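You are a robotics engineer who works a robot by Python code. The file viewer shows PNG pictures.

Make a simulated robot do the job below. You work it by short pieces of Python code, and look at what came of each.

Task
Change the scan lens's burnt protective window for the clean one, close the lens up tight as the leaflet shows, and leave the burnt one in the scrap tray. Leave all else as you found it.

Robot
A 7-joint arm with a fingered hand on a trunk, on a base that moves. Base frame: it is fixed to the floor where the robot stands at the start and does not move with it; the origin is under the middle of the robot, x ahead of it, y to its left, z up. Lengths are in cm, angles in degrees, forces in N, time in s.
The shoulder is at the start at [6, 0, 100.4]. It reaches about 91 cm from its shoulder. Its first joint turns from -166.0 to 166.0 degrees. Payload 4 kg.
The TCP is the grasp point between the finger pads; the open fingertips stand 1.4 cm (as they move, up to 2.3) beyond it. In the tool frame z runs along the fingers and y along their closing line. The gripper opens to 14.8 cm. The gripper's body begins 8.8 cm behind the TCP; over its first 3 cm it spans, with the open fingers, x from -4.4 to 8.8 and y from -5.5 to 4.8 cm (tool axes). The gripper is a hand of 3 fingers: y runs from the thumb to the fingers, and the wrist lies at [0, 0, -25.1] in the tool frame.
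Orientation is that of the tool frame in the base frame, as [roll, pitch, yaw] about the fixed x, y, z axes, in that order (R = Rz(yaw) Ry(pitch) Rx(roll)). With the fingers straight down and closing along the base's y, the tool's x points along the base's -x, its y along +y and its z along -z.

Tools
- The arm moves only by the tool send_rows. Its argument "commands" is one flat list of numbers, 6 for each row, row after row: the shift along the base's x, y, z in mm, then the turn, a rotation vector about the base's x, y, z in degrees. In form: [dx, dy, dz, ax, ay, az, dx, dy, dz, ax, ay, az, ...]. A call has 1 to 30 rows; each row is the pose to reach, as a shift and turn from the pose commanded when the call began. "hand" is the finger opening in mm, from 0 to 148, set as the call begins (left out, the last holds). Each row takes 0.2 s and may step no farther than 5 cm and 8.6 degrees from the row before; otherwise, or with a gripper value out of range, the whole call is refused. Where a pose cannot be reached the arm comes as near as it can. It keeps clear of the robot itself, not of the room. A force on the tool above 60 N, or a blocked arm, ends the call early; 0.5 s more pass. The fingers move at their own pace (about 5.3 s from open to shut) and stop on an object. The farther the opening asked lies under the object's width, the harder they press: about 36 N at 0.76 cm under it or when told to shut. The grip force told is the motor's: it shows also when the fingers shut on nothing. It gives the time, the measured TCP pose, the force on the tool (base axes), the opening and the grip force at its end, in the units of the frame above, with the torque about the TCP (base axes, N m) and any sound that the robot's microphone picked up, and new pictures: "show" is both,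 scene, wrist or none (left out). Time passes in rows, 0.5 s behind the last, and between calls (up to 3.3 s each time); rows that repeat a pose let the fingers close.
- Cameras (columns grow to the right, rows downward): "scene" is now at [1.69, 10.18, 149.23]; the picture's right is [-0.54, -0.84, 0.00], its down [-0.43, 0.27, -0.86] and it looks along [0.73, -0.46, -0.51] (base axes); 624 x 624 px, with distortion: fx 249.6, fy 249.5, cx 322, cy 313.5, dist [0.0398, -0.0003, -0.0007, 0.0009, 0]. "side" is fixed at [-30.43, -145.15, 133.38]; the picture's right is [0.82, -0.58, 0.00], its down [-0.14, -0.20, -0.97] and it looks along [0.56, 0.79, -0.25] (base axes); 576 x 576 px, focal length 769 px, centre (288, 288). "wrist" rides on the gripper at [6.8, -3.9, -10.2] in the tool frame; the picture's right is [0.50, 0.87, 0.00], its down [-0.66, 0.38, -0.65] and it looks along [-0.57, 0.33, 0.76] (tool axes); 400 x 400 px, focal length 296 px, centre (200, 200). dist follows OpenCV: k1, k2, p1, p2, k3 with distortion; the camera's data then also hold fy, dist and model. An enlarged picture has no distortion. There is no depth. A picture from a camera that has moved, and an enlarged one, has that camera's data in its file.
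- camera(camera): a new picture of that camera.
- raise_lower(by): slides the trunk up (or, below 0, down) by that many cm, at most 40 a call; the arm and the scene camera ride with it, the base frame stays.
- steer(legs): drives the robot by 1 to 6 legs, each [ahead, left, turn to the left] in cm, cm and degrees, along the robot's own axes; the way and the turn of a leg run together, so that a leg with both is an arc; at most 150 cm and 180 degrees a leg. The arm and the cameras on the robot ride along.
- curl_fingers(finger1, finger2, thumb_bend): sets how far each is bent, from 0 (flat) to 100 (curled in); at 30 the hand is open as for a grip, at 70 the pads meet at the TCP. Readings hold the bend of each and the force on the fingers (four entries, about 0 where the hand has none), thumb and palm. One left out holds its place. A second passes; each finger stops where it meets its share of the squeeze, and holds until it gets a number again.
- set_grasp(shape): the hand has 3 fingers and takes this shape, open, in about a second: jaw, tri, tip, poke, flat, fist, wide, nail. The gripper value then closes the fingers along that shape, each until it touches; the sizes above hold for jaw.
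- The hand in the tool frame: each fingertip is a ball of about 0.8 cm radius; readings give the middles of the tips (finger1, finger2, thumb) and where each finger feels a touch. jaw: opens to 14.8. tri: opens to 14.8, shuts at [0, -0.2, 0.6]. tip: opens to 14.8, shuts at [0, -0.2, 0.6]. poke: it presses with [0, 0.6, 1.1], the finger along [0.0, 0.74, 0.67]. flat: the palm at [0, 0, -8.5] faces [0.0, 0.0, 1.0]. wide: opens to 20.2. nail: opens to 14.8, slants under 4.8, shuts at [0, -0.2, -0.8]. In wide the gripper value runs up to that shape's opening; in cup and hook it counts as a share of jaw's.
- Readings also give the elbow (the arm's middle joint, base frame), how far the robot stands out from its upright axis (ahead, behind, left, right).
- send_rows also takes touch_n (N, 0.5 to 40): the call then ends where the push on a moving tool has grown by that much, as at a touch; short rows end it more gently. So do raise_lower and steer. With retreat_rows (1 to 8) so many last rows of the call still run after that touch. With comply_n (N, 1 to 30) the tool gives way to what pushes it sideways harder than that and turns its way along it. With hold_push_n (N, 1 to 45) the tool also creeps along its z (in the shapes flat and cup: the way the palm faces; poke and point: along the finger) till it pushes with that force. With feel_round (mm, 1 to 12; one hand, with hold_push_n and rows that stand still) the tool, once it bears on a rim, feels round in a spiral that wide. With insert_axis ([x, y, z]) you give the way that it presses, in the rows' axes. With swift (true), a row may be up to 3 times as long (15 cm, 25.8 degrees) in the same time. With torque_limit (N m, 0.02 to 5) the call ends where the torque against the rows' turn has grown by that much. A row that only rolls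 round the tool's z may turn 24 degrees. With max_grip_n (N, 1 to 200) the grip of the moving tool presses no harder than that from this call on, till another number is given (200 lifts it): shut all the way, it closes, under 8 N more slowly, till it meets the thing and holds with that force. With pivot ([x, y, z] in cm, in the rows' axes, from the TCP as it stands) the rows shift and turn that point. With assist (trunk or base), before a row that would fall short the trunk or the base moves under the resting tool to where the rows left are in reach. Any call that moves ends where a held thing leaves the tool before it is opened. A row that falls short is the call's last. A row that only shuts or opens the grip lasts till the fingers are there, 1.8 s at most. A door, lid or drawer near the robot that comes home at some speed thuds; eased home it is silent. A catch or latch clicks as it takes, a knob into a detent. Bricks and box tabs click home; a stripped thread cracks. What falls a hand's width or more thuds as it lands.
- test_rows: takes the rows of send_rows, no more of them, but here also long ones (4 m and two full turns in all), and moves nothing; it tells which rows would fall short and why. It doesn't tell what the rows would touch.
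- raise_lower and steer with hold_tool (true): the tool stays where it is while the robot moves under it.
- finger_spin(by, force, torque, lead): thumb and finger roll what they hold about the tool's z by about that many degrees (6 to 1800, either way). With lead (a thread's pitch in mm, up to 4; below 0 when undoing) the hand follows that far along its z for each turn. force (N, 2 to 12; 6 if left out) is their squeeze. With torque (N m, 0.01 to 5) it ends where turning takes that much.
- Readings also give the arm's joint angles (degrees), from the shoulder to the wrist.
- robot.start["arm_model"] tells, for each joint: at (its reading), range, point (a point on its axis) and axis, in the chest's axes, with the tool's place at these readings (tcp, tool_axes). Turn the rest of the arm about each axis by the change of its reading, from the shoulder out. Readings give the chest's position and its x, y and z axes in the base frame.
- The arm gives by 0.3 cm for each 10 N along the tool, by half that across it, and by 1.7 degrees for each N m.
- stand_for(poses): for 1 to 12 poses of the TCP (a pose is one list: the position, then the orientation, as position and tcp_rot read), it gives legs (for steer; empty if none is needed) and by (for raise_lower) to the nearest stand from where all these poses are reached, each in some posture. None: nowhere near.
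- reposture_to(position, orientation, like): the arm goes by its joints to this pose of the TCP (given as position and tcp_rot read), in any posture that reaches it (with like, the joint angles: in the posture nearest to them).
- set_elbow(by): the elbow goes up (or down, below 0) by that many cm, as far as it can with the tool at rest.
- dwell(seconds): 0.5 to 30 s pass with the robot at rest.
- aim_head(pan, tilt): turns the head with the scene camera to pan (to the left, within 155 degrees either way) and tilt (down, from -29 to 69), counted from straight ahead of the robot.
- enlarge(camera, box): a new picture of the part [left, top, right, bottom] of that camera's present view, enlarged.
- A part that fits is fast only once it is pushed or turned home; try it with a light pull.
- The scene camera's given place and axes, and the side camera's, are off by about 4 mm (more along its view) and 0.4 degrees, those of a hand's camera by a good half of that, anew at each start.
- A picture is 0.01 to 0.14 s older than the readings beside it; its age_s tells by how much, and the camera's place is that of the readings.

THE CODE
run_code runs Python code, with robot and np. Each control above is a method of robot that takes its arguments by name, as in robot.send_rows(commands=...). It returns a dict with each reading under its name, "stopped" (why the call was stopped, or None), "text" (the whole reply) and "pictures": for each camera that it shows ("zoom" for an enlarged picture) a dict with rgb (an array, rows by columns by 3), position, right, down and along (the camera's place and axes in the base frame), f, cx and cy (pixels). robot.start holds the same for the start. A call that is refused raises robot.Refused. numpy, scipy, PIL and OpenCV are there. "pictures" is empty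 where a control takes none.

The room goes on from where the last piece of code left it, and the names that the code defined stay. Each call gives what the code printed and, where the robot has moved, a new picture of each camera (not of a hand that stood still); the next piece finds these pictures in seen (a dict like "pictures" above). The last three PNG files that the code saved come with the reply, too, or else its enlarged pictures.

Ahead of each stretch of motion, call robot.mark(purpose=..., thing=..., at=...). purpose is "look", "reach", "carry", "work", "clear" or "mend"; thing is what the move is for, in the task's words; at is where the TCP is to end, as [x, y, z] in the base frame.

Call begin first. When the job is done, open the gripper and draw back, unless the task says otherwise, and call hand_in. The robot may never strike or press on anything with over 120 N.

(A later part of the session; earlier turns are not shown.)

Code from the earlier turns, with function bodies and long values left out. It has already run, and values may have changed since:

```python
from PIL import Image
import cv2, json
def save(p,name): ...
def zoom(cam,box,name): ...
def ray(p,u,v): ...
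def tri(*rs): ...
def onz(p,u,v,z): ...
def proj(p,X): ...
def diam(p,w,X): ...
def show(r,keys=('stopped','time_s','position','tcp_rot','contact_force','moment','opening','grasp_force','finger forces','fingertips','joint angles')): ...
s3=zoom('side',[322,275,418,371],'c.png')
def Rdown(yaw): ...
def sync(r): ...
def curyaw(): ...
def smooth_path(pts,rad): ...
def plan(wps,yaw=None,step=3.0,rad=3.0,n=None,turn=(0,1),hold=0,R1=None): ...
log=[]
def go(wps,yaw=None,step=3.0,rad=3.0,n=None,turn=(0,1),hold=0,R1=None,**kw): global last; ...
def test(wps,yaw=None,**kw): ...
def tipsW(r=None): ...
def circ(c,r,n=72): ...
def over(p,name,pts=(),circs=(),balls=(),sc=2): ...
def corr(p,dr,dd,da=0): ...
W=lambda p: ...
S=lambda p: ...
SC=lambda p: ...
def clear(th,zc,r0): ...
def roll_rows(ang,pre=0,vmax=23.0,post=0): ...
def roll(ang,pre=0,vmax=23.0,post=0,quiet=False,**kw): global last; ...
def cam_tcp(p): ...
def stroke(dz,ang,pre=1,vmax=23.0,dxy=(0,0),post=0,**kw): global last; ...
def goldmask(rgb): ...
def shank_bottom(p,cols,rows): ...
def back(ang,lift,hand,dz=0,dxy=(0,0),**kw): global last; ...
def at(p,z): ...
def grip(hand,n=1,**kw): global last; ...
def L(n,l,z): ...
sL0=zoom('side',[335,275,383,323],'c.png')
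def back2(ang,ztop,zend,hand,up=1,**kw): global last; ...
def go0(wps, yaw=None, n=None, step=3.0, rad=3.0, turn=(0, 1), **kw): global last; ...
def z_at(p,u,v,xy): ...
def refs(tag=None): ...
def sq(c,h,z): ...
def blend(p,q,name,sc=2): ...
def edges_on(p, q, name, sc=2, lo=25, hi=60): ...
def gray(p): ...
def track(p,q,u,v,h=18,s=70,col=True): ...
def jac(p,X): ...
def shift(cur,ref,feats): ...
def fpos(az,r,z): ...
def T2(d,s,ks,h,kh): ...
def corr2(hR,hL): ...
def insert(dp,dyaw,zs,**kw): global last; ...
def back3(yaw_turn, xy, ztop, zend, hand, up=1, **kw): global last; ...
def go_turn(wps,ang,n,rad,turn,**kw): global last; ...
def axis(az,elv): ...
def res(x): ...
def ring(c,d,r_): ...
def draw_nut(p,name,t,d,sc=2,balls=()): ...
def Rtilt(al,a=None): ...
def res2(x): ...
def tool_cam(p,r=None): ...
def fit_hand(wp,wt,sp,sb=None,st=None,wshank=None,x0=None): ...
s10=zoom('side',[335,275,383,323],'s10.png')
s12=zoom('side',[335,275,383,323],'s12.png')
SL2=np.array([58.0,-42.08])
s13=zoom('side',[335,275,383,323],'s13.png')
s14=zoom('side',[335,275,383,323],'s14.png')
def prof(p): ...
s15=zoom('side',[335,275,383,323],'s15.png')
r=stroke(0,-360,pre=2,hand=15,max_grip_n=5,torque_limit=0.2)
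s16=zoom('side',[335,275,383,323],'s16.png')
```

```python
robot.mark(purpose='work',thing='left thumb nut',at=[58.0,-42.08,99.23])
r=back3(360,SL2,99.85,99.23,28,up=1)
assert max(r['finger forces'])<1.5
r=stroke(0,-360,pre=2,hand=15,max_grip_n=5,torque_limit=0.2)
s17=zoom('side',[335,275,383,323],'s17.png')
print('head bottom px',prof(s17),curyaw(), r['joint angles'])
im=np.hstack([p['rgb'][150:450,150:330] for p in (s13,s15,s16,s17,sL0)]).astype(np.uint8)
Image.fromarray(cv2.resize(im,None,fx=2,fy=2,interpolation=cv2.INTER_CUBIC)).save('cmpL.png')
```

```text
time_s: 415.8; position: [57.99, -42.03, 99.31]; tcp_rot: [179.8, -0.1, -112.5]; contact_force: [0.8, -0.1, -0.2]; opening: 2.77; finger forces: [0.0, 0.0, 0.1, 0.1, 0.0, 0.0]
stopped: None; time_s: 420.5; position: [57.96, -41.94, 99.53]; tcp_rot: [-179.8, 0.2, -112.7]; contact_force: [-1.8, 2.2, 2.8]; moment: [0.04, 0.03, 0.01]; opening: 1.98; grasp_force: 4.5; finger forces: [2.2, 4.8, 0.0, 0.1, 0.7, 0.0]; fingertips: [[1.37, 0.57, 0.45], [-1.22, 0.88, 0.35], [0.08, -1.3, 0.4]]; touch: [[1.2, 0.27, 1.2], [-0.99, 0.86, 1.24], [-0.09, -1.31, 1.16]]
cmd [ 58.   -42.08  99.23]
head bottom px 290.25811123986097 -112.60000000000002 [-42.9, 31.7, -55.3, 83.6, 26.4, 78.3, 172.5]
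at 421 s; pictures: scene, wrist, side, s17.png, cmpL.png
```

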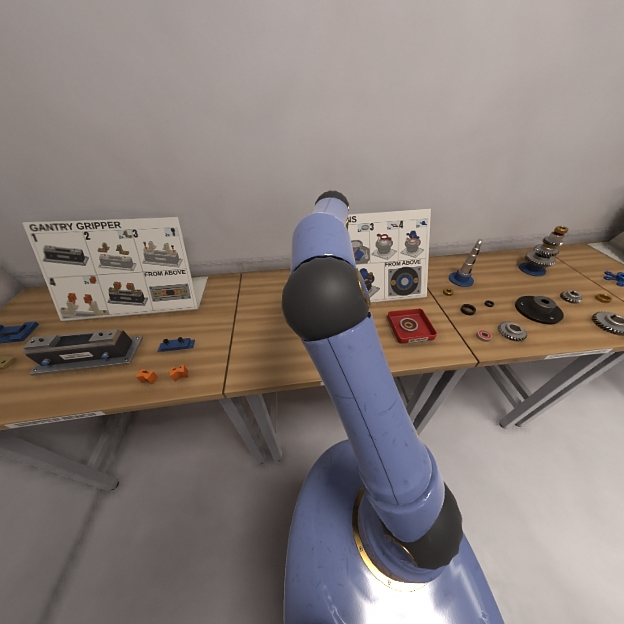

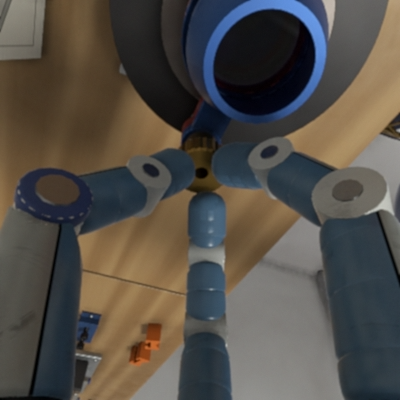

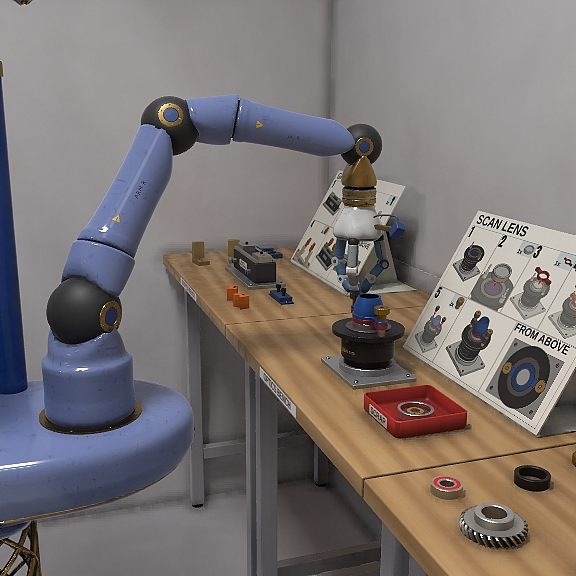

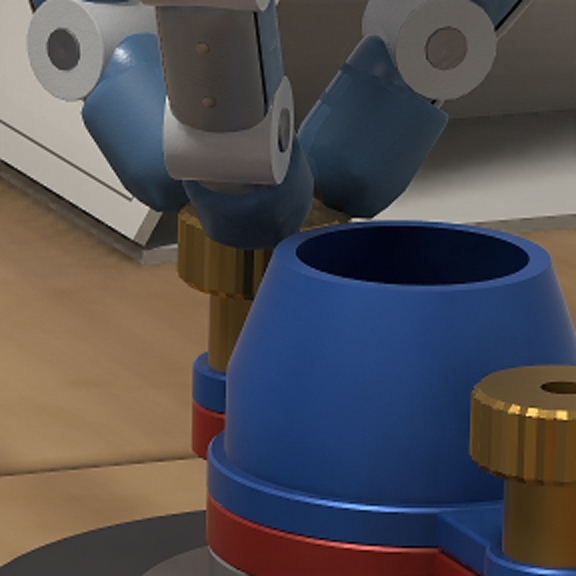

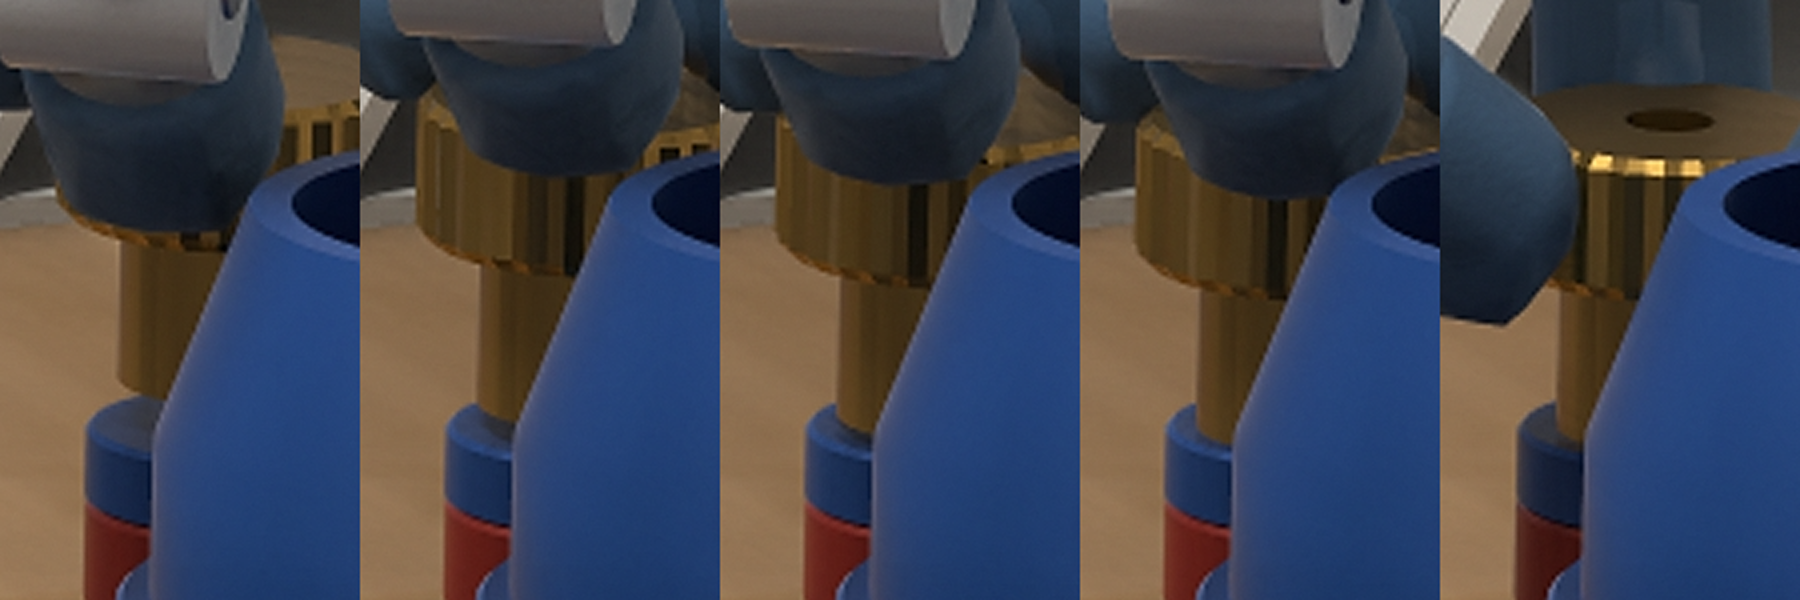

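```python
robot.mark(purpose='work',thing='left thumb nut',at=[57.98,-42.07,98.45])
SL3=np.array([57.97,-42.06])
r=back3(117,SL3,99.9,98.45,31,up=1)
assert max(r['finger forces'])<1.5
r=grip(15,n=2,max_grip_n=22)
r=stroke(0,-43,pre=0,vmax=4,post=1,torque_limit=0.3)
s18=zoom('side',[335,275,383,323],'s18.png')
print(curyaw(), r['joint angles'])
```

```text
time_s: 423.8; position: [57.92, -42.15, 98.39]; tcp_rot: [179.8, 0.1, 4.5]; contact_force: [0.0, 0.5, 0.4]; opening: 3.11; finger forces: [0.0, 0.0, 0.0, 0.1, 0.1, 0.0]
stopped: None; time_s: 424.9; position: [58.05, -42.0, 98.42]; tcp_rot: [179.8, 0.1, 4.4]; contact_force: [0.4, 0.9, 0.0]; moment: [0.01, 0.02, -0.03]; opening: 2.24; grasp_force: 15.1; finger forces: [13.1, 11.6, 0.1, 0.0, 14.0, 0.0]; fingertips: [[1.56, 0.91, 0.5], [-1.51, 0.72, 0.48], [0.02, -1.82, 0.49]]; touch: [[1.09, 0.73, 0.59], [-1.04, 0.58, 0.57], [0.0, -1.22, 0.51]]
stopped: None; time_s: 427.8; position: [58.03, -41.96, 98.41]; tcp_rot: [-180.0, 0.0, -38.5]; contact_force: [0.4, 1.3, 0.1]; moment: [0.03, -0.04, 0.06]; opening: 2.24; grasp_force: 15.6; finger forces: [14.0, 12.9, 0.1, 0.0, 16.1, 0.1]; fingertips: [[1.56, 0.91, 0.5], [-1.39, 0.8, 0.49], [0.02, -1.82, 0.49]]; touch: [[1.14, 0.62, 0.61], [-0.99, 0.58, 0.5], [-0.01, -1.27, 0.53]]
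cmd [ 57.97 -42.06  98.45]
-38.600000000000016 [-34.0, 27.2, -39.7, 85.1, 17.7, 74.1, 104.6]
at 428 s; pictures: scene, wrist, side, s18.png
```

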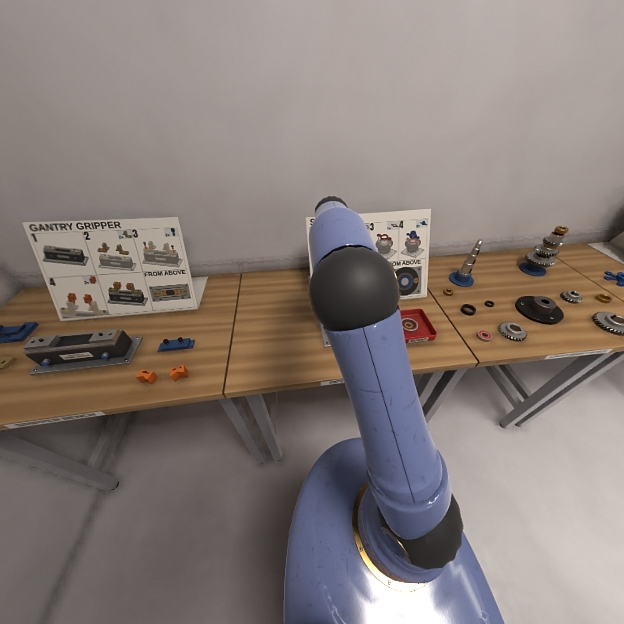

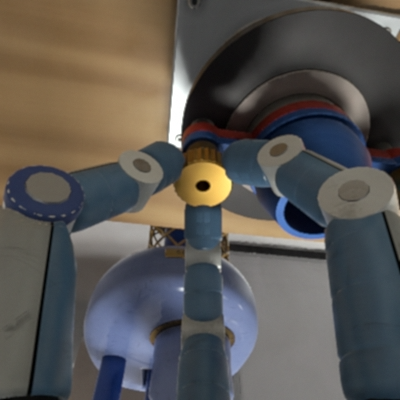

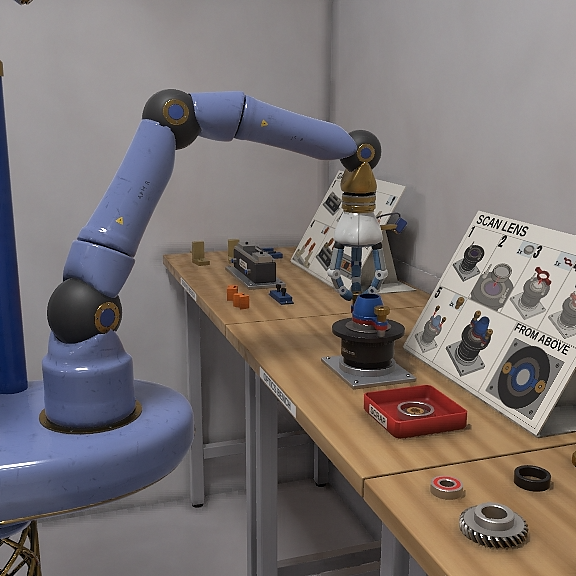

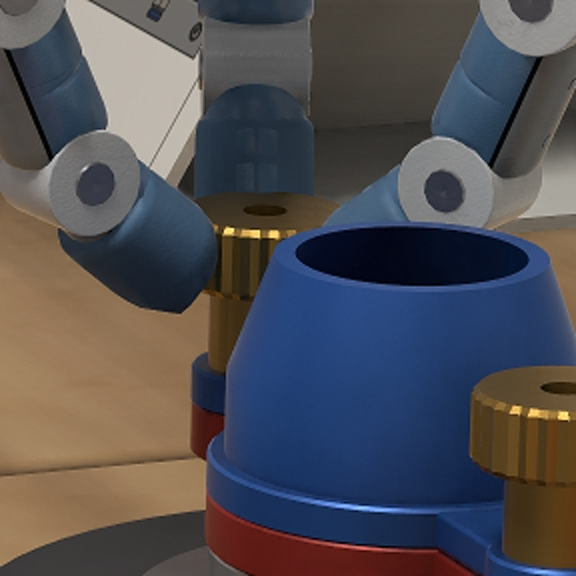

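```python
robot.mark(purpose='work',thing='left thumb nut',at=[57.98,-42.04,98.45])
r=stroke(0,43,pre=1,vmax=15,dxy=(0.01,0.02),hand=31)
assert not r['stopped'] and max(r['finger forces'])<1.5
r=grip(13,n=2,max_grip_n=22)
r=stroke(0,-43,pre=0,vmax=3.5,post=2,torque_limit=0.3)
s19=zoom('side',[335,275,383,323],'s19.png')
print(curyaw(), r['joint angles']); print(r['text'])
```

```text
stopped: None; time_s: 429.8; position: [58.0, -41.88, 98.45]; tcp_rot: [179.7, 0.0, 4.5]; contact_force: [-0.2, 0.5, 0.1]; moment: [0.01, 0.02, 0.01]; opening: 3.04; grasp_force: 0.1; finger forces: [0.0, 0.0, 0.0, 0.1, 0.0, 0.0]; fingertips: [[1.99, 1.24, 0.62], [-1.98, 1.12, 0.69], [0.07, -2.35, 0.62]]; touch: None
cmd [ 57.98 -42.04  98.45]
stopped: None; time_s: 431.1; position: [57.94, -41.94, 98.34]; tcp_rot: [179.9, 0.0, 4.3]; contact_force: [-0.7, -0.7, 0.6]; moment: [-0.01, 0.0, 0.0]; opening: 2.19; grasp_force: 15.6; finger forces: [14.4, 12.5, 0.0, 0.1, 14.1, 0.1]; fingertips: [[1.58, 0.97, 0.63], [-1.45, 0.81, 0.6], [-0.04, -1.79, 0.61]]; touch: [[1.24, 0.69, 0.64], [-0.94, 0.63, 0.53], [-0.01, -1.16, 0.64]]
stopped: None; time_s: 434.5; position: [57.98, -41.91, 98.32]; tcp_rot: [180.0, -0.1, -38.5]; contact_force: [1.0, 0.4, -0.3]; moment: [0.0, 0.01, 0.07]; opening: 2.2; grasp_force: 22.4; finger forces: [20.0, 19.0, 0.0, 0.1, 19.5, 0.0]; fingertips: [[1.55, 0.91, 0.53], [-1.43, 0.86, 0.48], [0.01, -1.73, 0.5]]; touch: [[1.21, 0.61, 0.46], [-0.94, 0.6, 0.54], [0.03, -1.22, 0.54]]
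cmd [ 57.98 -42.04  98.45]
-38.600000000000016 [-34.7, 27.4, -40.6, 85.0, 18.0, 74.2, 104.4]
time_s: 434.5
position: [57.98, -41.91, 98.32]
tcp_rot: [180.0, -0.1, -38.5]
contact_force: [1.0, 0.4, -0.3]
mean force: [0.11, 0.78, -0.22]
moment: [0.0, 0.01, 0.07]
opening: 2.2
grasp_force: 22.4
shape: tip
bend: [65.0, 66.0, 64.0]
finger forces: [20.0, 19.0, 0.0, 0.1, 19.5, 0.0]
fingertips: [[1.55, 0.91, 0.53], [-1.43, 0.86, 0.48], [0.01, -1.73, 0.5]]
touch: [[1.21, 0.61, 0.46], [-0.94, 0.6, 0.54], [0.03, -1.22, 0.54]]
joint angles: [-34.7, 27.4, -40.6, 85.0, 18.0, 74.2, 104.4]
elbow: [28.17, -30.0, 129.05]
joints allow a turn about the tool's z of: [100.0, -300.0]
trunk travel left (down, up): [-43.9, 15.1]
robot x, y, heading: [4.72, -31.46, -16.5]
stands out: [64.8, 34.5, 32.8, 30.9]
chest position: [4.68, -31.56, 100.33]
chest axes: [[0.9594, -0.2822, -0.0002], [0.2822, 0.9594, -0.0001], [0.0003, 0.0001, 1.0]]
head pan, tilt: [-8.1, 44.9]
at 435 s; pictures: scene, wrist, side, s19.png
```

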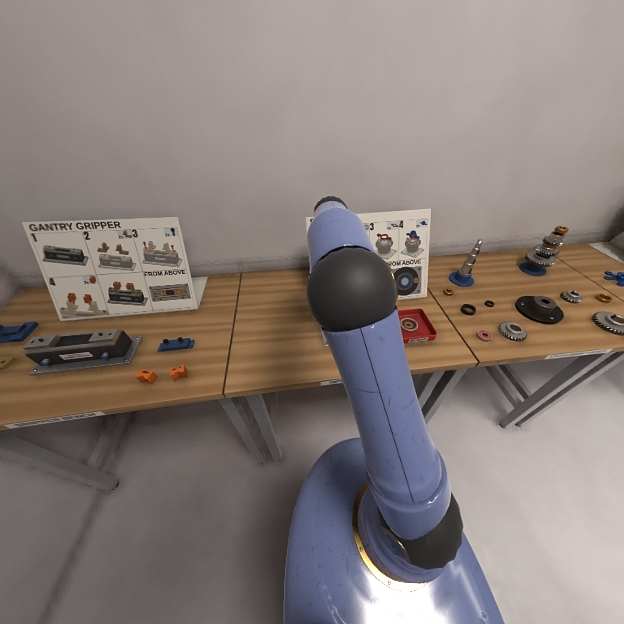

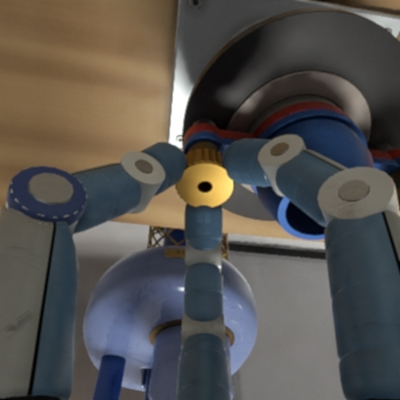

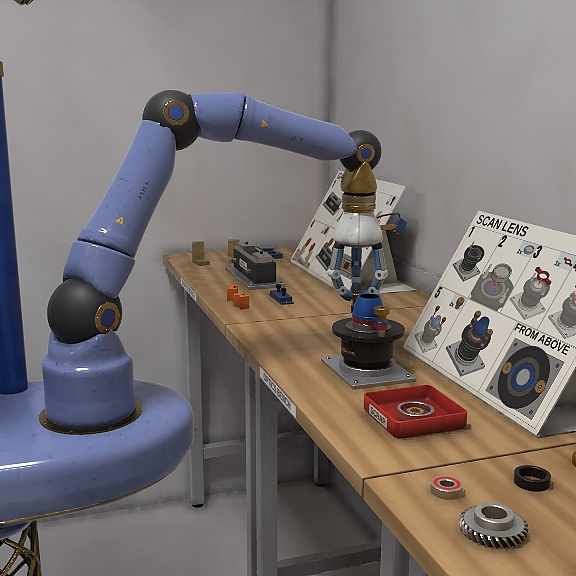

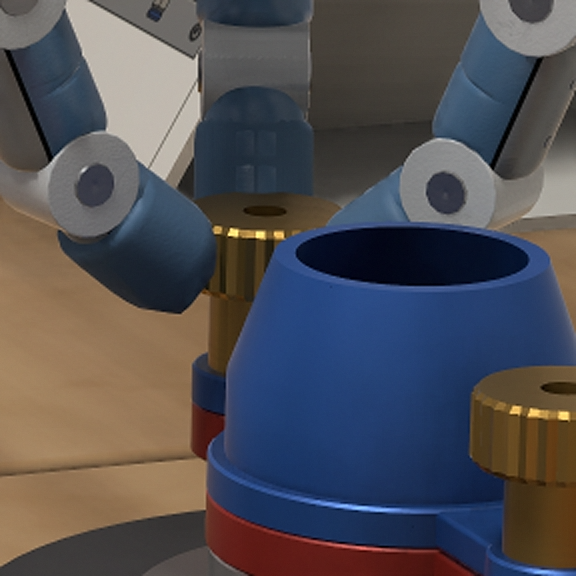

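```python
for nm,p in (('s12',s12),('s16',s16),('s17',s17),('s18',s18),('s19',s19)):
    print(nm,'hole',track(sL0,p,265,210,h=14,s=5),'nozzle',track(sL0,p,530,250,h=20,s=5),'bg',track(sL0,p,120,520,h=20,s=5),'ear',track(sL0,p,200,410,h=14,s=5))
im=np.hstack([p['rgb'][150:480,150:380] for p in (s18,s19,sL0)]).astype(np.uint8)
Image.fromarray(cv2.resize(im,None,fx=2.5,fy=2.5,interpolation=cv2.INTER_CUBIC)).save('cmpL.png')
for i,r_ in enumerate(log[:60]):
    print(i,r_['time_s'],r_['position'],r_['tcp_rot'],r_['moment'],r_['opening'],r_['grasp_force'],str(r_['stopped'])[:90])
```

```text
s12 hole (array([-1.452,  5.   ]), -0.10650981962680817) nozzle (array([ 4.342, -0.13 ], dtype=float32), 0.9821146726608276) bg (array([-0.015, -0.004], dtype=float32), 0.9990741610527039) ear (array([ 3.707, -0.644], dtype=float32), 0.9603776931762695)
s16 hole (array([5, 5]), 0.018924178555607796) nozzle (array([ 4.214, -0.061], dtype=float32), 0.9615089297294617) bg (array([0.127, 0.037], dtype=float32), 0.9983624219894409) ear (array([ 3.552, -0.672], dtype=float32), 0.9241004586219788)
s17 hole (array([ 4.053, -2.148], dtype=float32), -0.12127901613712311) nozzle (array([4.061, 0.319], dtype=float32), 0.9614557027816772) bg (array([0.12 , 0.035], dtype=float32), 0.9983575940132141) ear (array([ 3.443, -1.049], dtype=float32), 0.9224755764007568)
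s18 hole (array([0.146, 0.122], dtype=float32), 0.9846408367156982) nozzle (array([3.745, 1.154], dtype=float32), 0.9767375588417053) bg (array([-0.046, -0.01 ], dtype=float32), 0.9990375638008118) ear (array([3.376, 0.762], dtype=float32), 0.9755668044090271)
s19 hole (array([0.077, 0.636], dtype=float32), 0.9624207019805908) nozzle (array([3.854, 1.24 ], dtype=float32), 0.9776424765586853) bg (array([-0.061, -0.015], dtype=float32), 0.9989829659461975) ear (array([3.562, 1.407], dtype=float32), 0.9743723273277283)
0 10.2 [54.92, -52.45, 103.25] [179.9, -0.1, 163.6] [-0.01, -0.01, -0.01] 4.23 0.0 None
1 12.6 [55.14, -52.11, 98.67] [179.9, -0.1, 163.6] [-0.02, -0.02, -0.01] 4.23 0.2 None
2 44.7 [55.02, -51.99, 99.74] [179.9, -0.3, 163.4] [0.0, -0.01, 0.01] 2.84 2.0 None
3 47.6 [55.14, -51.92, 99.65] [-179.9, -0.2, -76.6] [0.0, -0.03, 0.05] 2.45 0.0 None
4 48.4 [55.15, -51.93, 99.64] [-180.0, -0.2, -76.6] [0.0, 0.01, 0.03] 1.69 5.5 None
5 51.7 [55.03, -51.96, 99.77] [179.7, 0.1, -172.8] [0.06, 0.02, -0.03] 1.73 7.7 None
6 56.7 [55.09, -51.99, 99.42] [-179.8, 0.1, -112.6] [0.01, -0.01, -0.02] 2.79 0.0 None
7 60.6 [55.17, -52.0, 99.72] [180.0, 0.1, -172.3] [0.01, -0.02, -0.03] 2.0 5.2 None
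8 65.5 [55.08, -52.12, 99.54] [180.0, -0.1, -112.5] [0.01, 0.02, -0.02] 2.73 0.0 None
9 69.5 [55.31, -51.95, 99.63] [179.7, 0.2, -172.2] [0.01, 0.03, -0.05] 1.98 0.6 None
10 74.2 [55.04, -51.97, 99.45] [180.0, -0.1, -112.7] [-0.01, -0.02, -0.01] 2.91 0.0 None
11 78.1 [55.05, -51.84, 99.87] [179.9, 0.3, -172.2] [0.01, 0.02, -0.01] 2.18 5.1 None
12 83.1 [55.13, -51.98, 99.43] [179.9, 0.1, -112.6] [0.03, 0.02, 0.03] 2.89 0.0 None
13 87.1 [55.09, -51.98, 99.39] [180.0, -0.2, -172.4] [-0.03, 0.03, 0.01] 2.32 5.4 None
14 90.8 [55.11, -52.1, 98.82] [179.8, -0.1, 163.6] [0.07, -0.01, -0.03] 2.45 6.7 None
15 92.2 [55.05, -52.04, 100.53] [179.8, 0.0, 163.6] [-0.02, -0.02, 0.05] 2.45 6.8 None
16 95.0 [43.16, -51.57, 88.8] [179.8, -0.1, 163.6] [0.01, -0.02, 0.01] 2.4 7.6 None
17 97.5 [43.27, -51.41, 87.28] [179.8, -0.1, 163.6] [0.04, 0.0, 0.02] 2.38 7.1 stopped in row 10: the force on the tool changed by as much as was asked; the commanded po
18 98.8 [43.28, -51.4, 87.25] [179.8, -0.1, 163.6] [0.02, -0.02, 0.02] 3.64 0.0 None
19 102.5 [58.11, -42.16, 100.75] [180.0, -0.1, -157.6] [0.0, -0.03, 0.03] 3.64 0.0 None
20 103.9 [58.07, -42.18, 98.5] [180.0, -0.1, -157.6] [0.01, 0.01, 0.03] 3.2 0.0 None
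21 105.2 [58.06, -42.08, 98.41] [180.0, -0.1, -157.3] [0.01, -0.02, -0.01] 2.32 16.9 None
22 107.0 [58.06, -42.12, 98.39] [179.8, 0.0, -115.6] [0.01, 0.02, 0.0] 2.32 21.9 None
23 112.1 [58.04, -42.12, 99.15] [180.0, 0.0, -100.5] [0.0, -0.01, -0.03] 2.86 0.1 None
24 116.3 [58.03, -41.97, 99.45] [179.8, 0.1, -136.5] [0.03, -0.01, -0.02] 1.93 5.5 None
25 121.2 [58.11, -41.97, 99.48] [179.7, 0.2, -100.7] [-0.01, 0.02, -0.03] 2.8 0.0 None
26 125.7 [58.0, -42.1, 99.61] [180.0, 0.3, -136.4] [0.01, -0.01, 0.0] 1.93 4.5 None
27 130.8 [57.96, -42.02, 99.38] [-179.9, 0.0, -100.6] [0.0, 0.0, 0.0] 2.83 0.0 None
28 134.7 [58.08, -42.17, 99.6] [-179.9, 0.2, 175.4] [0.04, -0.03, 0.01] 1.89 0.1 stopped in row 16: the held thing left the tool; the commanded pose is now the measured on
29 138.5 [58.08, -42.17, 99.52] [-179.7, 0.4, -100.9] [0.0, 0.02, 0.01] 2.87 0.0 None
30 142.8 [58.05, -42.0, 99.73] [179.9, 0.4, -136.5] [0.06, -0.02, -0.05] 2.0 4.7 None
31 147.8 [58.01, -42.19, 99.55] [-179.9, 0.2, -100.9] [0.03, 0.04, -0.03] 2.82 0.1 None
32 152.1 [57.98, -42.16, 99.85] [-179.7, 0.6, -137.0] [0.03, -0.03, 0.0] 2.08 5.3 None
33 154.8 [57.93, -42.23, 99.0] [179.8, -0.2, -136.6] [-0.01, 0.0, 0.02] 3.24 0.0 None
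34 156.1 [57.97, -42.18, 98.86] [179.8, -0.2, -136.6] [0.03, -0.02, 0.01] 2.26 4.6 None
35 157.6 [58.0, -41.98, 100.32] [179.8, -0.2, -136.6] [-0.01, 0.01, 0.0] 2.1 6.9 None
36 160.4 [47.83, -36.26, 88.11] [179.9, -0.5, -166.1] [0.02, -0.01, -0.01] 2.14 4.8 None
37 162.1 [47.85, -36.18, 87.5] [-180.0, -0.5, -166.1] [0.02, 0.02, 0.03] 2.21 5.5 stopped in row 6: the force on the tool changed by as much as was asked; the commanded pos
38 163.2 [47.86, -36.17, 87.49] [-180.0, -0.5, -166.1] [0.0, 0.01, 0.01] 3.3 0.1 None
39 166.5 [56.48, -47.12, 99.29] [-179.9, -0.2, -166.6] [0.02, -0.03, 0.01] 6.47 0.0 None
40 167.8 [56.56, -47.02, 97.41] [-179.9, -0.2, -166.6] [0.0, 0.02, 0.02] 6.07 0.0 None
41 168.9 [56.56, -46.99, 97.36] [-179.9, -0.2, -166.6] [0.02, 0.0, 0.01] 5.14 8.7 None
42 170.4 [56.57, -47.02, 99.06] [-179.9, -0.1, -166.6] [0.02, 0.0, -0.05] 5.14 9.1 None
43 174.3 [67.43, -31.58, 87.64] [179.8, 0.1, -166.6] [-0.02, 0.03, -0.02] 5.09 9.0 None
44 175.9 [67.57, -31.62, 87.0] [179.8, 0.0, -166.6] [-0.06, 0.02, 0.0] 5.11 8.4 stopped in row 6: the force on the tool changed by as much as was asked; the commanded pos
45 177.3 [67.57, -31.62, 86.99] [179.7, 0.1, -166.6] [-0.03, 0.02, 0.01] 6.25 0.0 None
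46 181.2 [56.6, -47.12, 97.48] [179.7, 0.1, -166.6] [0.01, -0.01, -0.01] 6.77 0.0 None
47 182.4 [56.58, -47.05, 95.55] [-179.6, 0.1, -166.5] [-0.01, 0.03, -0.01] 6.23 0.1 None
48 183.4 [56.58, -47.06, 95.55] [-179.6, 0.1, -166.5] [0.0, -0.02, -0.02] 5.51 8.4 None
49 185.2 [56.6, -47.02, 98.13] [-179.5, 0.2, -166.5] [-0.02, 0.02, -0.01] 5.51 7.8 None
50 188.7 [56.99, -29.47, 87.01] [179.8, 0.1, -166.6] [-0.03, -0.03, 0.0] 5.51 7.4 None
51 190.4 [57.05, -29.48, 86.51] [179.7, 0.1, -166.6] [0.01, 0.04, 0.01] 5.51 8.7 stopped in row 6: the force on the tool changed by as much as was asked; the commanded pos
52 191.4 [57.06, -29.48, 86.52] [179.7, 0.2, -166.6] [0.04, -0.03, -0.04] 6.28 0.0 None
53 195.1 [56.38, -46.97, 96.22] [179.8, 0.2, -166.6] [-0.01, 0.03, 0.01] 6.53 0.0 None
54 197.0 [56.67, -46.97, 95.2] [179.7, 0.2, -166.6] [-0.01, -0.01, -0.01] 5.91 0.0 stopped in row 5: the force on the tool changed by as much as was asked; the commanded pos
55 198.0 [56.66, -46.97, 95.18] [179.7, 0.2, -166.6] [-0.01, 0.04, 0.03] 5.15 5.8 None
56 199.3 [56.62, -47.09, 96.2] [179.8, 0.2, -166.6] [-0.03, -0.01, 0.0] 5.15 6.4 None
57 203.6 [49.29, -66.73, 88.2] [-180.0, -0.1, 178.2] [0.02, 0.01, 0.0] 5.15 5.6 None
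58 205.6 [49.24, -66.79, 87.07] [-180.0, -0.1, 178.2] [-0.02, 0.04, 0.02] 5.16 5.8 stopped in row 8: the force on the tool changed by as much as was asked; the commanded pos
59 206.7 [49.24, -66.79, 87.05] [-180.0, 0.0, 178.2] [0.0, 0.01, -0.01] 5.82 0.0 None
at 435 s; pictures: cmpL.png
```

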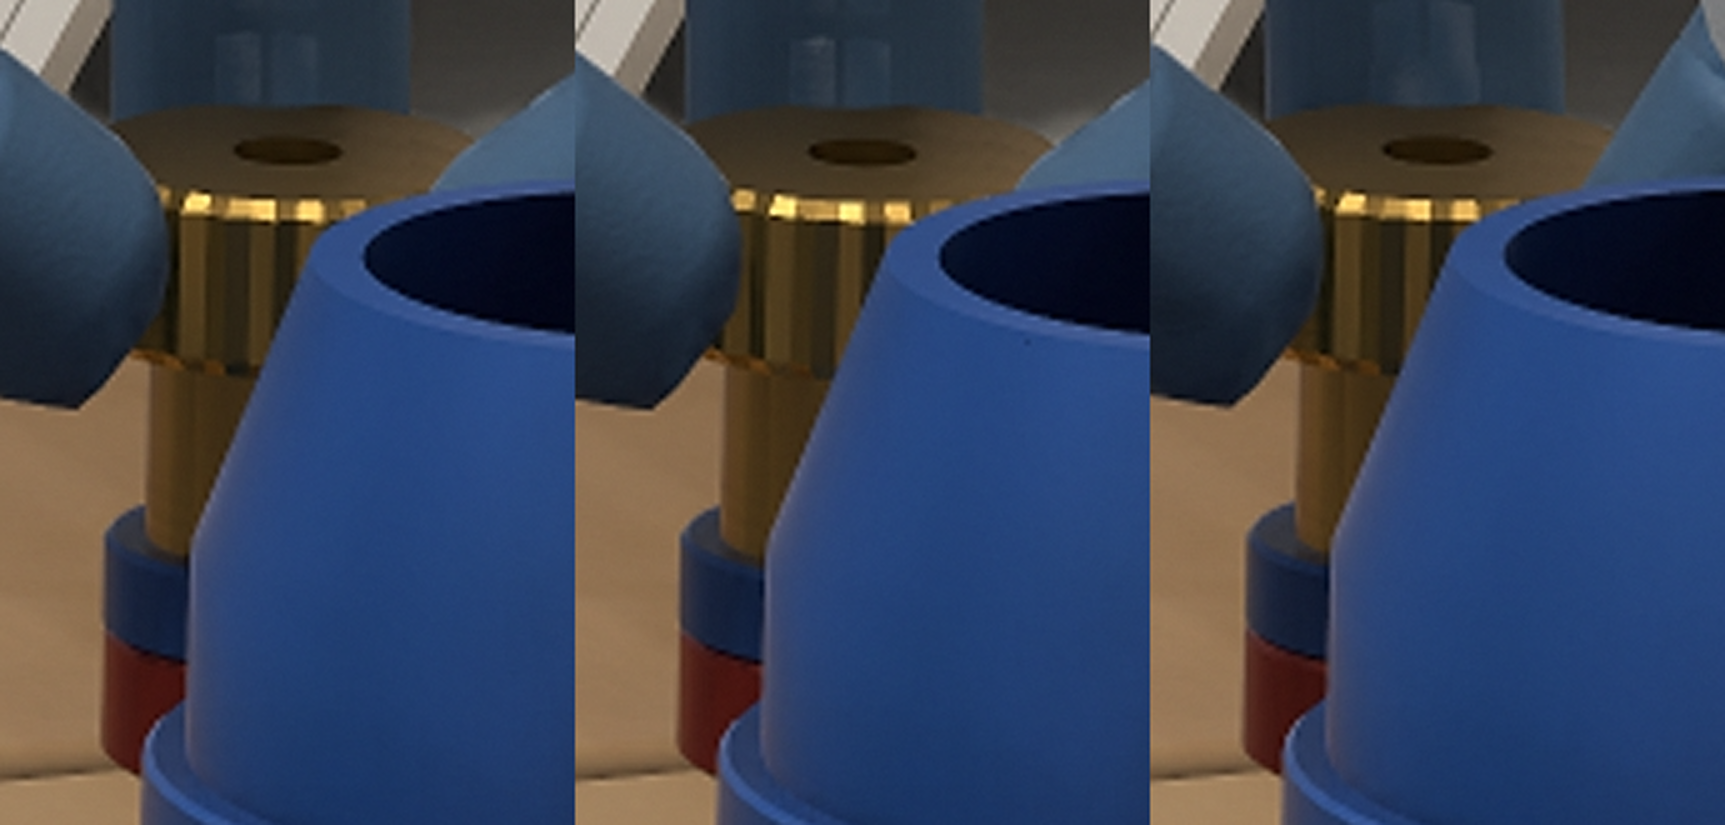

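```python
robot.mark(purpose='work',thing='left thumb nut',at=[57.98,-42.04,98.45])
r=stroke(0,43,pre=1,vmax=15,hand=31)
assert not r['stopped'] and max(r['finger forces'])<1.5
r=grip(13,n=2,max_grip_n=22)
r=stroke(0,-43,pre=0,vmax=3.5,post=1,torque_limit=0.3)
s20=zoom('side',[335,275,383,323],'s20.png')
print(curyaw(), r['joint angles'])
p=s20; print('hole',track(sL0,p,265,210,h=14,s=5),'nozzle',track(sL0,p,530,250,h=20,s=5),'ear',track(sL0,p,200,410,h=14,s=5))
```

```text
stopped: None; time_s: 436.6; position: [57.92, -42.1, 98.43]; tcp_rot: [179.8, -0.1, 4.5]; contact_force: [-0.3, 0.1, -0.1]; moment: [0.02, 0.02, 0.02]; opening: 3.19; grasp_force: 0.0; finger forces: [0.1, 0.0, 0.1, 0.1, 0.0, 0.0]; fingertips: [[2.12, 1.14, 0.49], [-2.01, 1.22, 0.55], [0.03, -2.36, 0.6]]; touch: None
cmd [ 57.98 -42.04  98.45]
stopped: None; time_s: 437.9; position: [57.94, -42.07, 98.43]; tcp_rot: [179.8, 0.0, 4.4]; contact_force: [-0.1, -1.1, 0.8]; moment: [-0.01, -0.04, 0.06]; opening: 2.2; grasp_force: 15.0; finger forces: [14.2, 11.4, 0.0, 0.1, 13.7, 0.0]; fingertips: [[1.61, 1.05, 0.66], [-1.4, 0.88, 0.49], [0.02, -1.78, 0.51]]; touch: [[1.1, 0.64, 0.61], [-1.0, 0.58, 0.49], [0.07, -1.31, 0.52]]
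stopped: None; time_s: 441.0; position: [57.99, -42.09, 98.51]; tcp_rot: [-179.9, -0.1, -38.2]; contact_force: [-0.5, 0.0, 0.2]; moment: [0.01, -0.02, 0.19]; opening: 2.2; grasp_force: 22.2; finger forces: [19.4, 19.1, 0.0, 0.1, 19.6, 0.0]; fingertips: [[1.64, 0.72, 0.64], [-1.27, 1.05, 0.51], [0.02, -1.78, 0.51]]; touch: [[1.17, 0.5, 0.59], [-0.89, 0.69, 0.52], [0.0, -1.27, 0.53]]
cmd [ 57.98 -42.04  98.45]
-38.600000000000016 [-33.7, 27.0, -39.2, 85.1, 17.4, 74.0, 104.5]
hole (array([0.32 , 1.068], dtype=float32), 0.9682502746582031) nozzle (array([3.988, 1.301], dtype=float32), 0.9766144156455994) ear (array([3.961, 1.537], dtype=float32), 0.9851493239402771)
at 441 s; pictures: scene, wrist, side, s20.png
```

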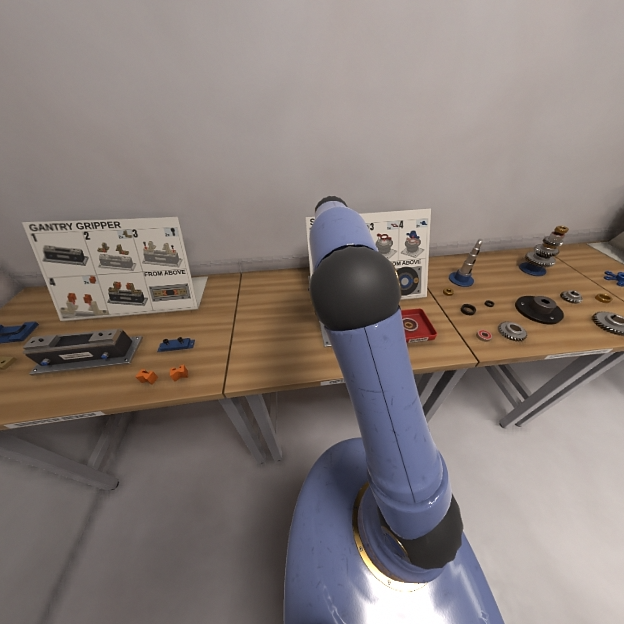

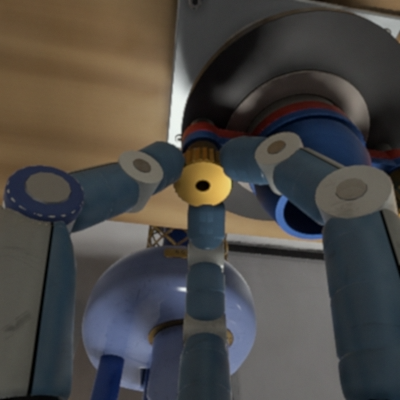

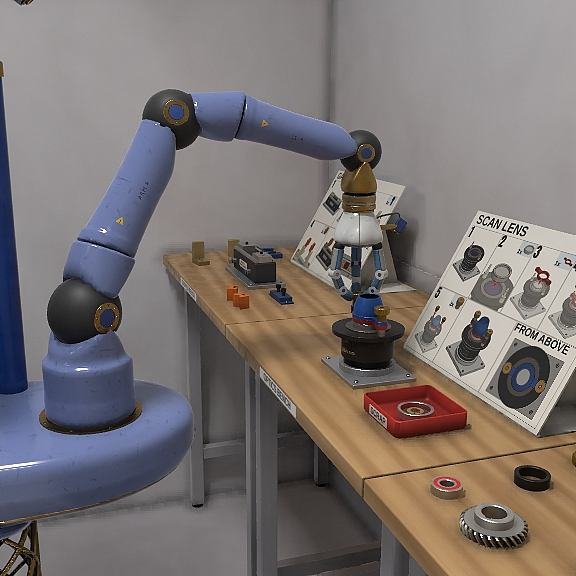

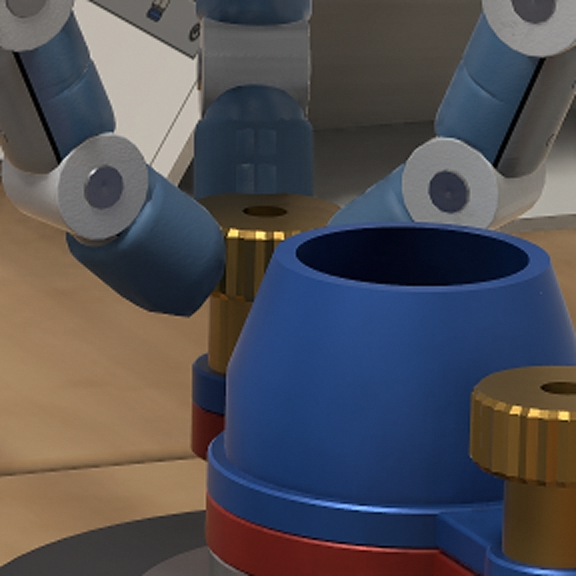

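```python
for nm,p in (('s13',s13),('s14',s14),('s15',s15),('s16',s16),('s17',s17),('s18',s18),('s19',s19),('s20',s20)):
    f=lambda u,v,h=14: np.round(track(s10,p,u,v,h=h,s=5)[0],2)
    print(nm,'Rnut hole',f(552,386),'Rnut edge',f(478,385),'noz',f(530,250,20),'nozL',f(290,250),'earL',f(200,410),'earR',f(500,550),'disc',f(130,525,20),'bg',f(150,255))
im=np.hstack([p['rgb'][340:576,420:576] for p in (s10,s16,s17,s18,s20)]).astype(np.uint8)
Image.fromarray(cv2.resize(im,None,fx=2.5,fy=2.5,interpolation=cv2.INTER_CUBIC)).save('cmpR.png')
s21=zoom('side',[322,275,418,371],'s21.png'); edges_on(s21,s3,'e21.png',2)
```

```text
s13 Rnut hole [-0.  0.] Rnut edge [0.02 0.03] noz [-0.02 -0.01] nozL [-0.01 -0.01] earL [0.02 0.01] earR [ 0.02 -0.  ] disc [ 0.01 -0.01] bg [ 0.01 -0.01]
s14 Rnut hole [ 0.03 -0.  ] Rnut edge [0.02 0.01] noz [-0.04  0.01] nozL [-0.07 -0.03] earL [-0.11  0.03] earR [ 0.02 -0.01] disc [0.08 0.01] bg [0.01 0.  ]
s15 Rnut hole [0.03 0.  ] Rnut edge [0.01 0.  ] noz [-0.03  0.  ] nozL [-0.06 -0.01] earL [-0.12  0.05] earR [ 0.03 -0.01] disc [0.09 0.02] bg [0.01 0.  ]
s16 Rnut hole [ 0.02 -0.  ] Rnut edge [0.02 0.  ] noz [-0.04  0.01] nozL [-0.05 -0.01] earL [-0.09  0.04] earR [ 0.02 -0.01] disc [0.11 0.01] bg [0.02 0.  ]
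s17 Rnut hole [-0.16  0.72] Rnut edge [-0.08  0.79] noz [-0.25  0.41] nozL [-0.05  0.3 ] earL [-0.22  0.19] earR [0.1  0.76] disc [0.09 0.01] bg [0.02 0.01]
s18 Rnut hole [-0.41  1.35] Rnut edge [-0.27  1.56] noz [-0.56  0.98] nozL [-0.44  1.95] earL [-0.61  1.74] earR [0.01 1.18] disc [-0.08 -0.04] bg [ 5 -5]
s19 Rnut hole [-0.4   1.35] Rnut edge [-0.24  1.57] noz [-0.44  1.38] nozL [-0.25  2.69] earL [-0.38  2.08] earR [0.01 1.17] disc [-0.1  -0.04] bg [ 5 -5]
s20 Rnut hole [-0.42  1.35] Rnut edge [-0.22  1.62] noz [-0.33  1.45] nozL [-0.03  3.09] earL [-0.24  2.13] earR [-0.01  1.17] disc [-0.07 -0.03] bg [ 5 -5]
at 441 s; pictures: cmpR.png, s21.png, e21.png
```

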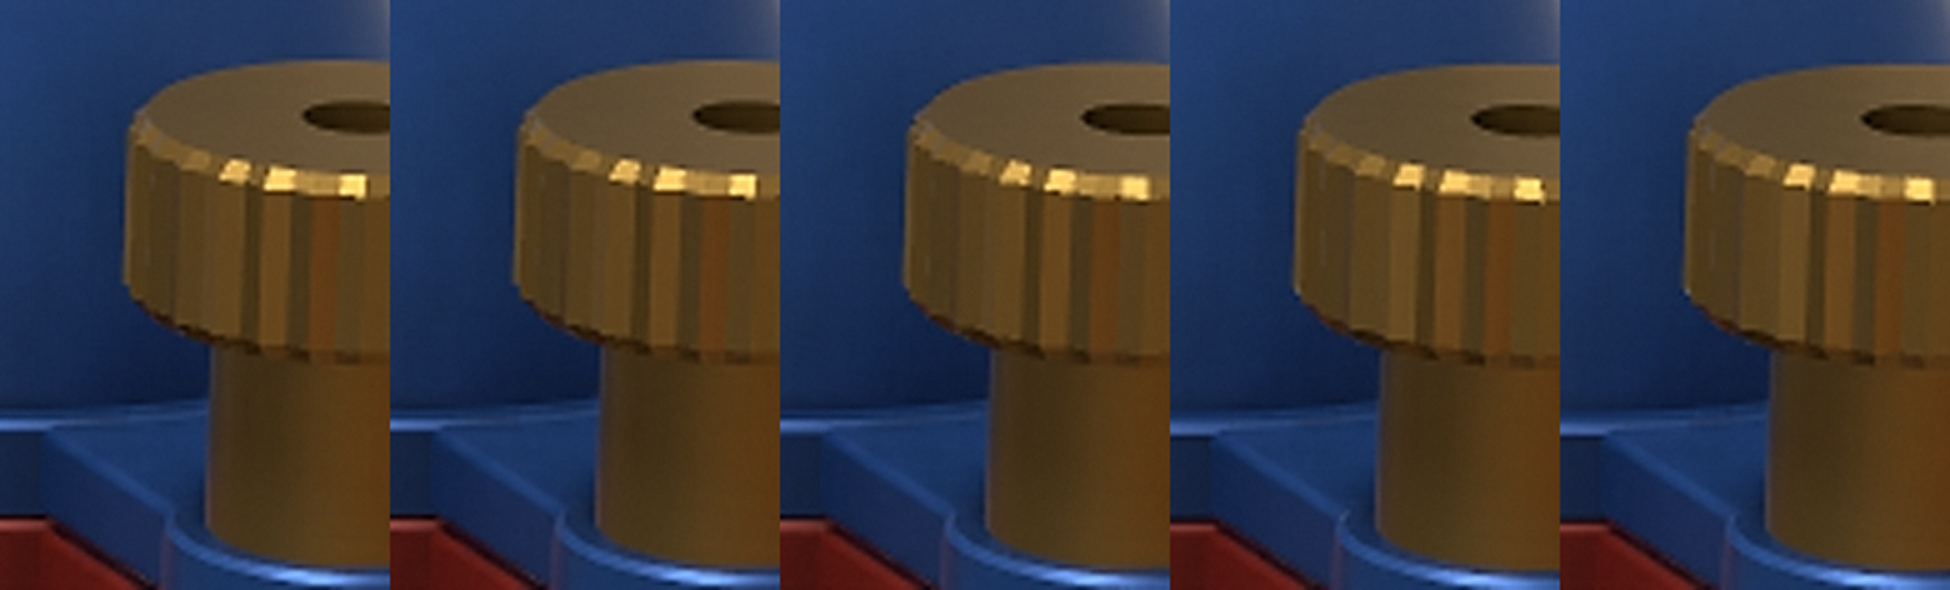

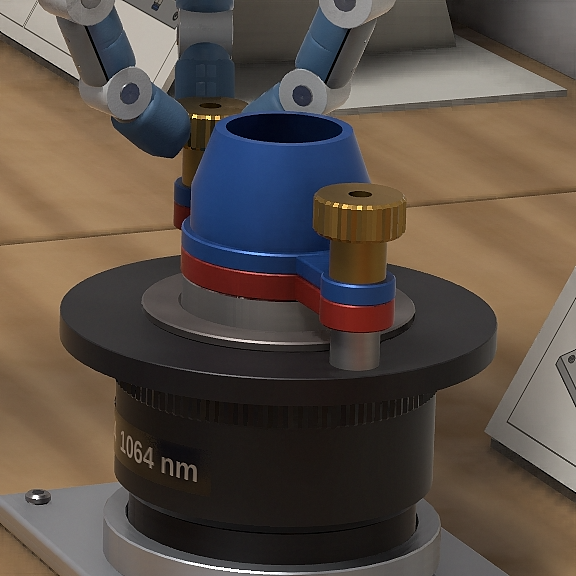

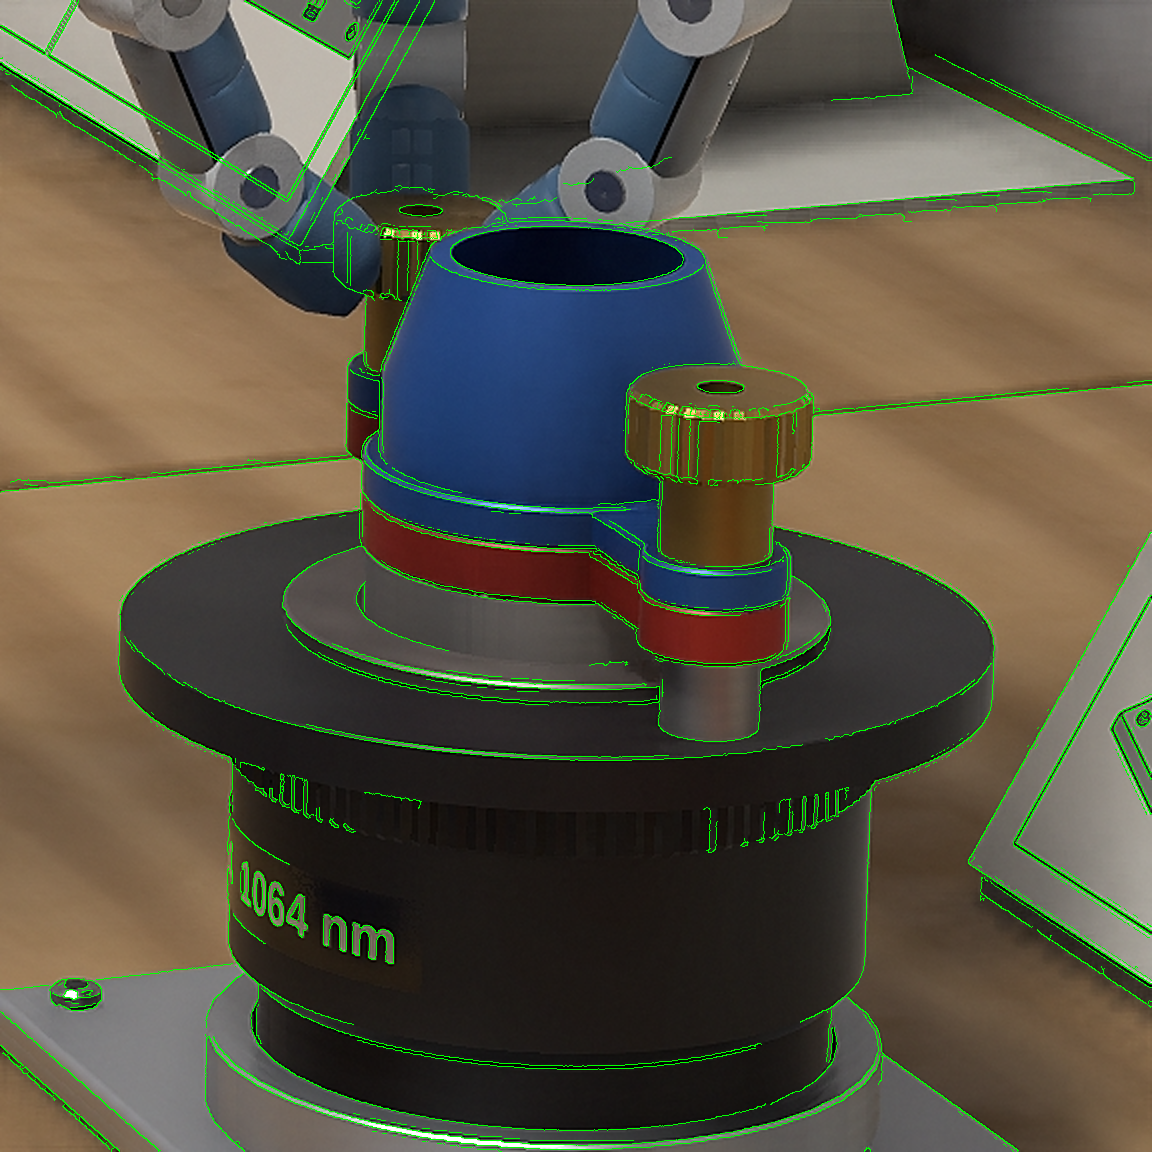

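```python
f=lambda u,v,h=12: np.round(track(s3,s21,u,v,h=h,s=5)[0],2)
print('R hole',f(360,193),'L hole',f(210,104,8),'noz',f(345,125),'earR',f(325,300),'earL',f(178,200,8),'disc',f(65,310),'standoff',f(335,365,10))
lf=zoom('side',[405,200,576,371+60],'lf.png')
lf2=zoom('side',[405,285,505,385],'lf2.png')
lf3=zoom('scene',[345,205,440,305],'lf3.png')
```

```text
R hole [0.41 0.92] L hole [0.41 0.63] noz [0.77 0.32] earR [0.67 0.2 ] earL [0.7  1.53] disc [0.01 0.03] standoff [-0.04 -0.03]
at 441 s; pictures: lf.png, lf2.png, lf3.png
```

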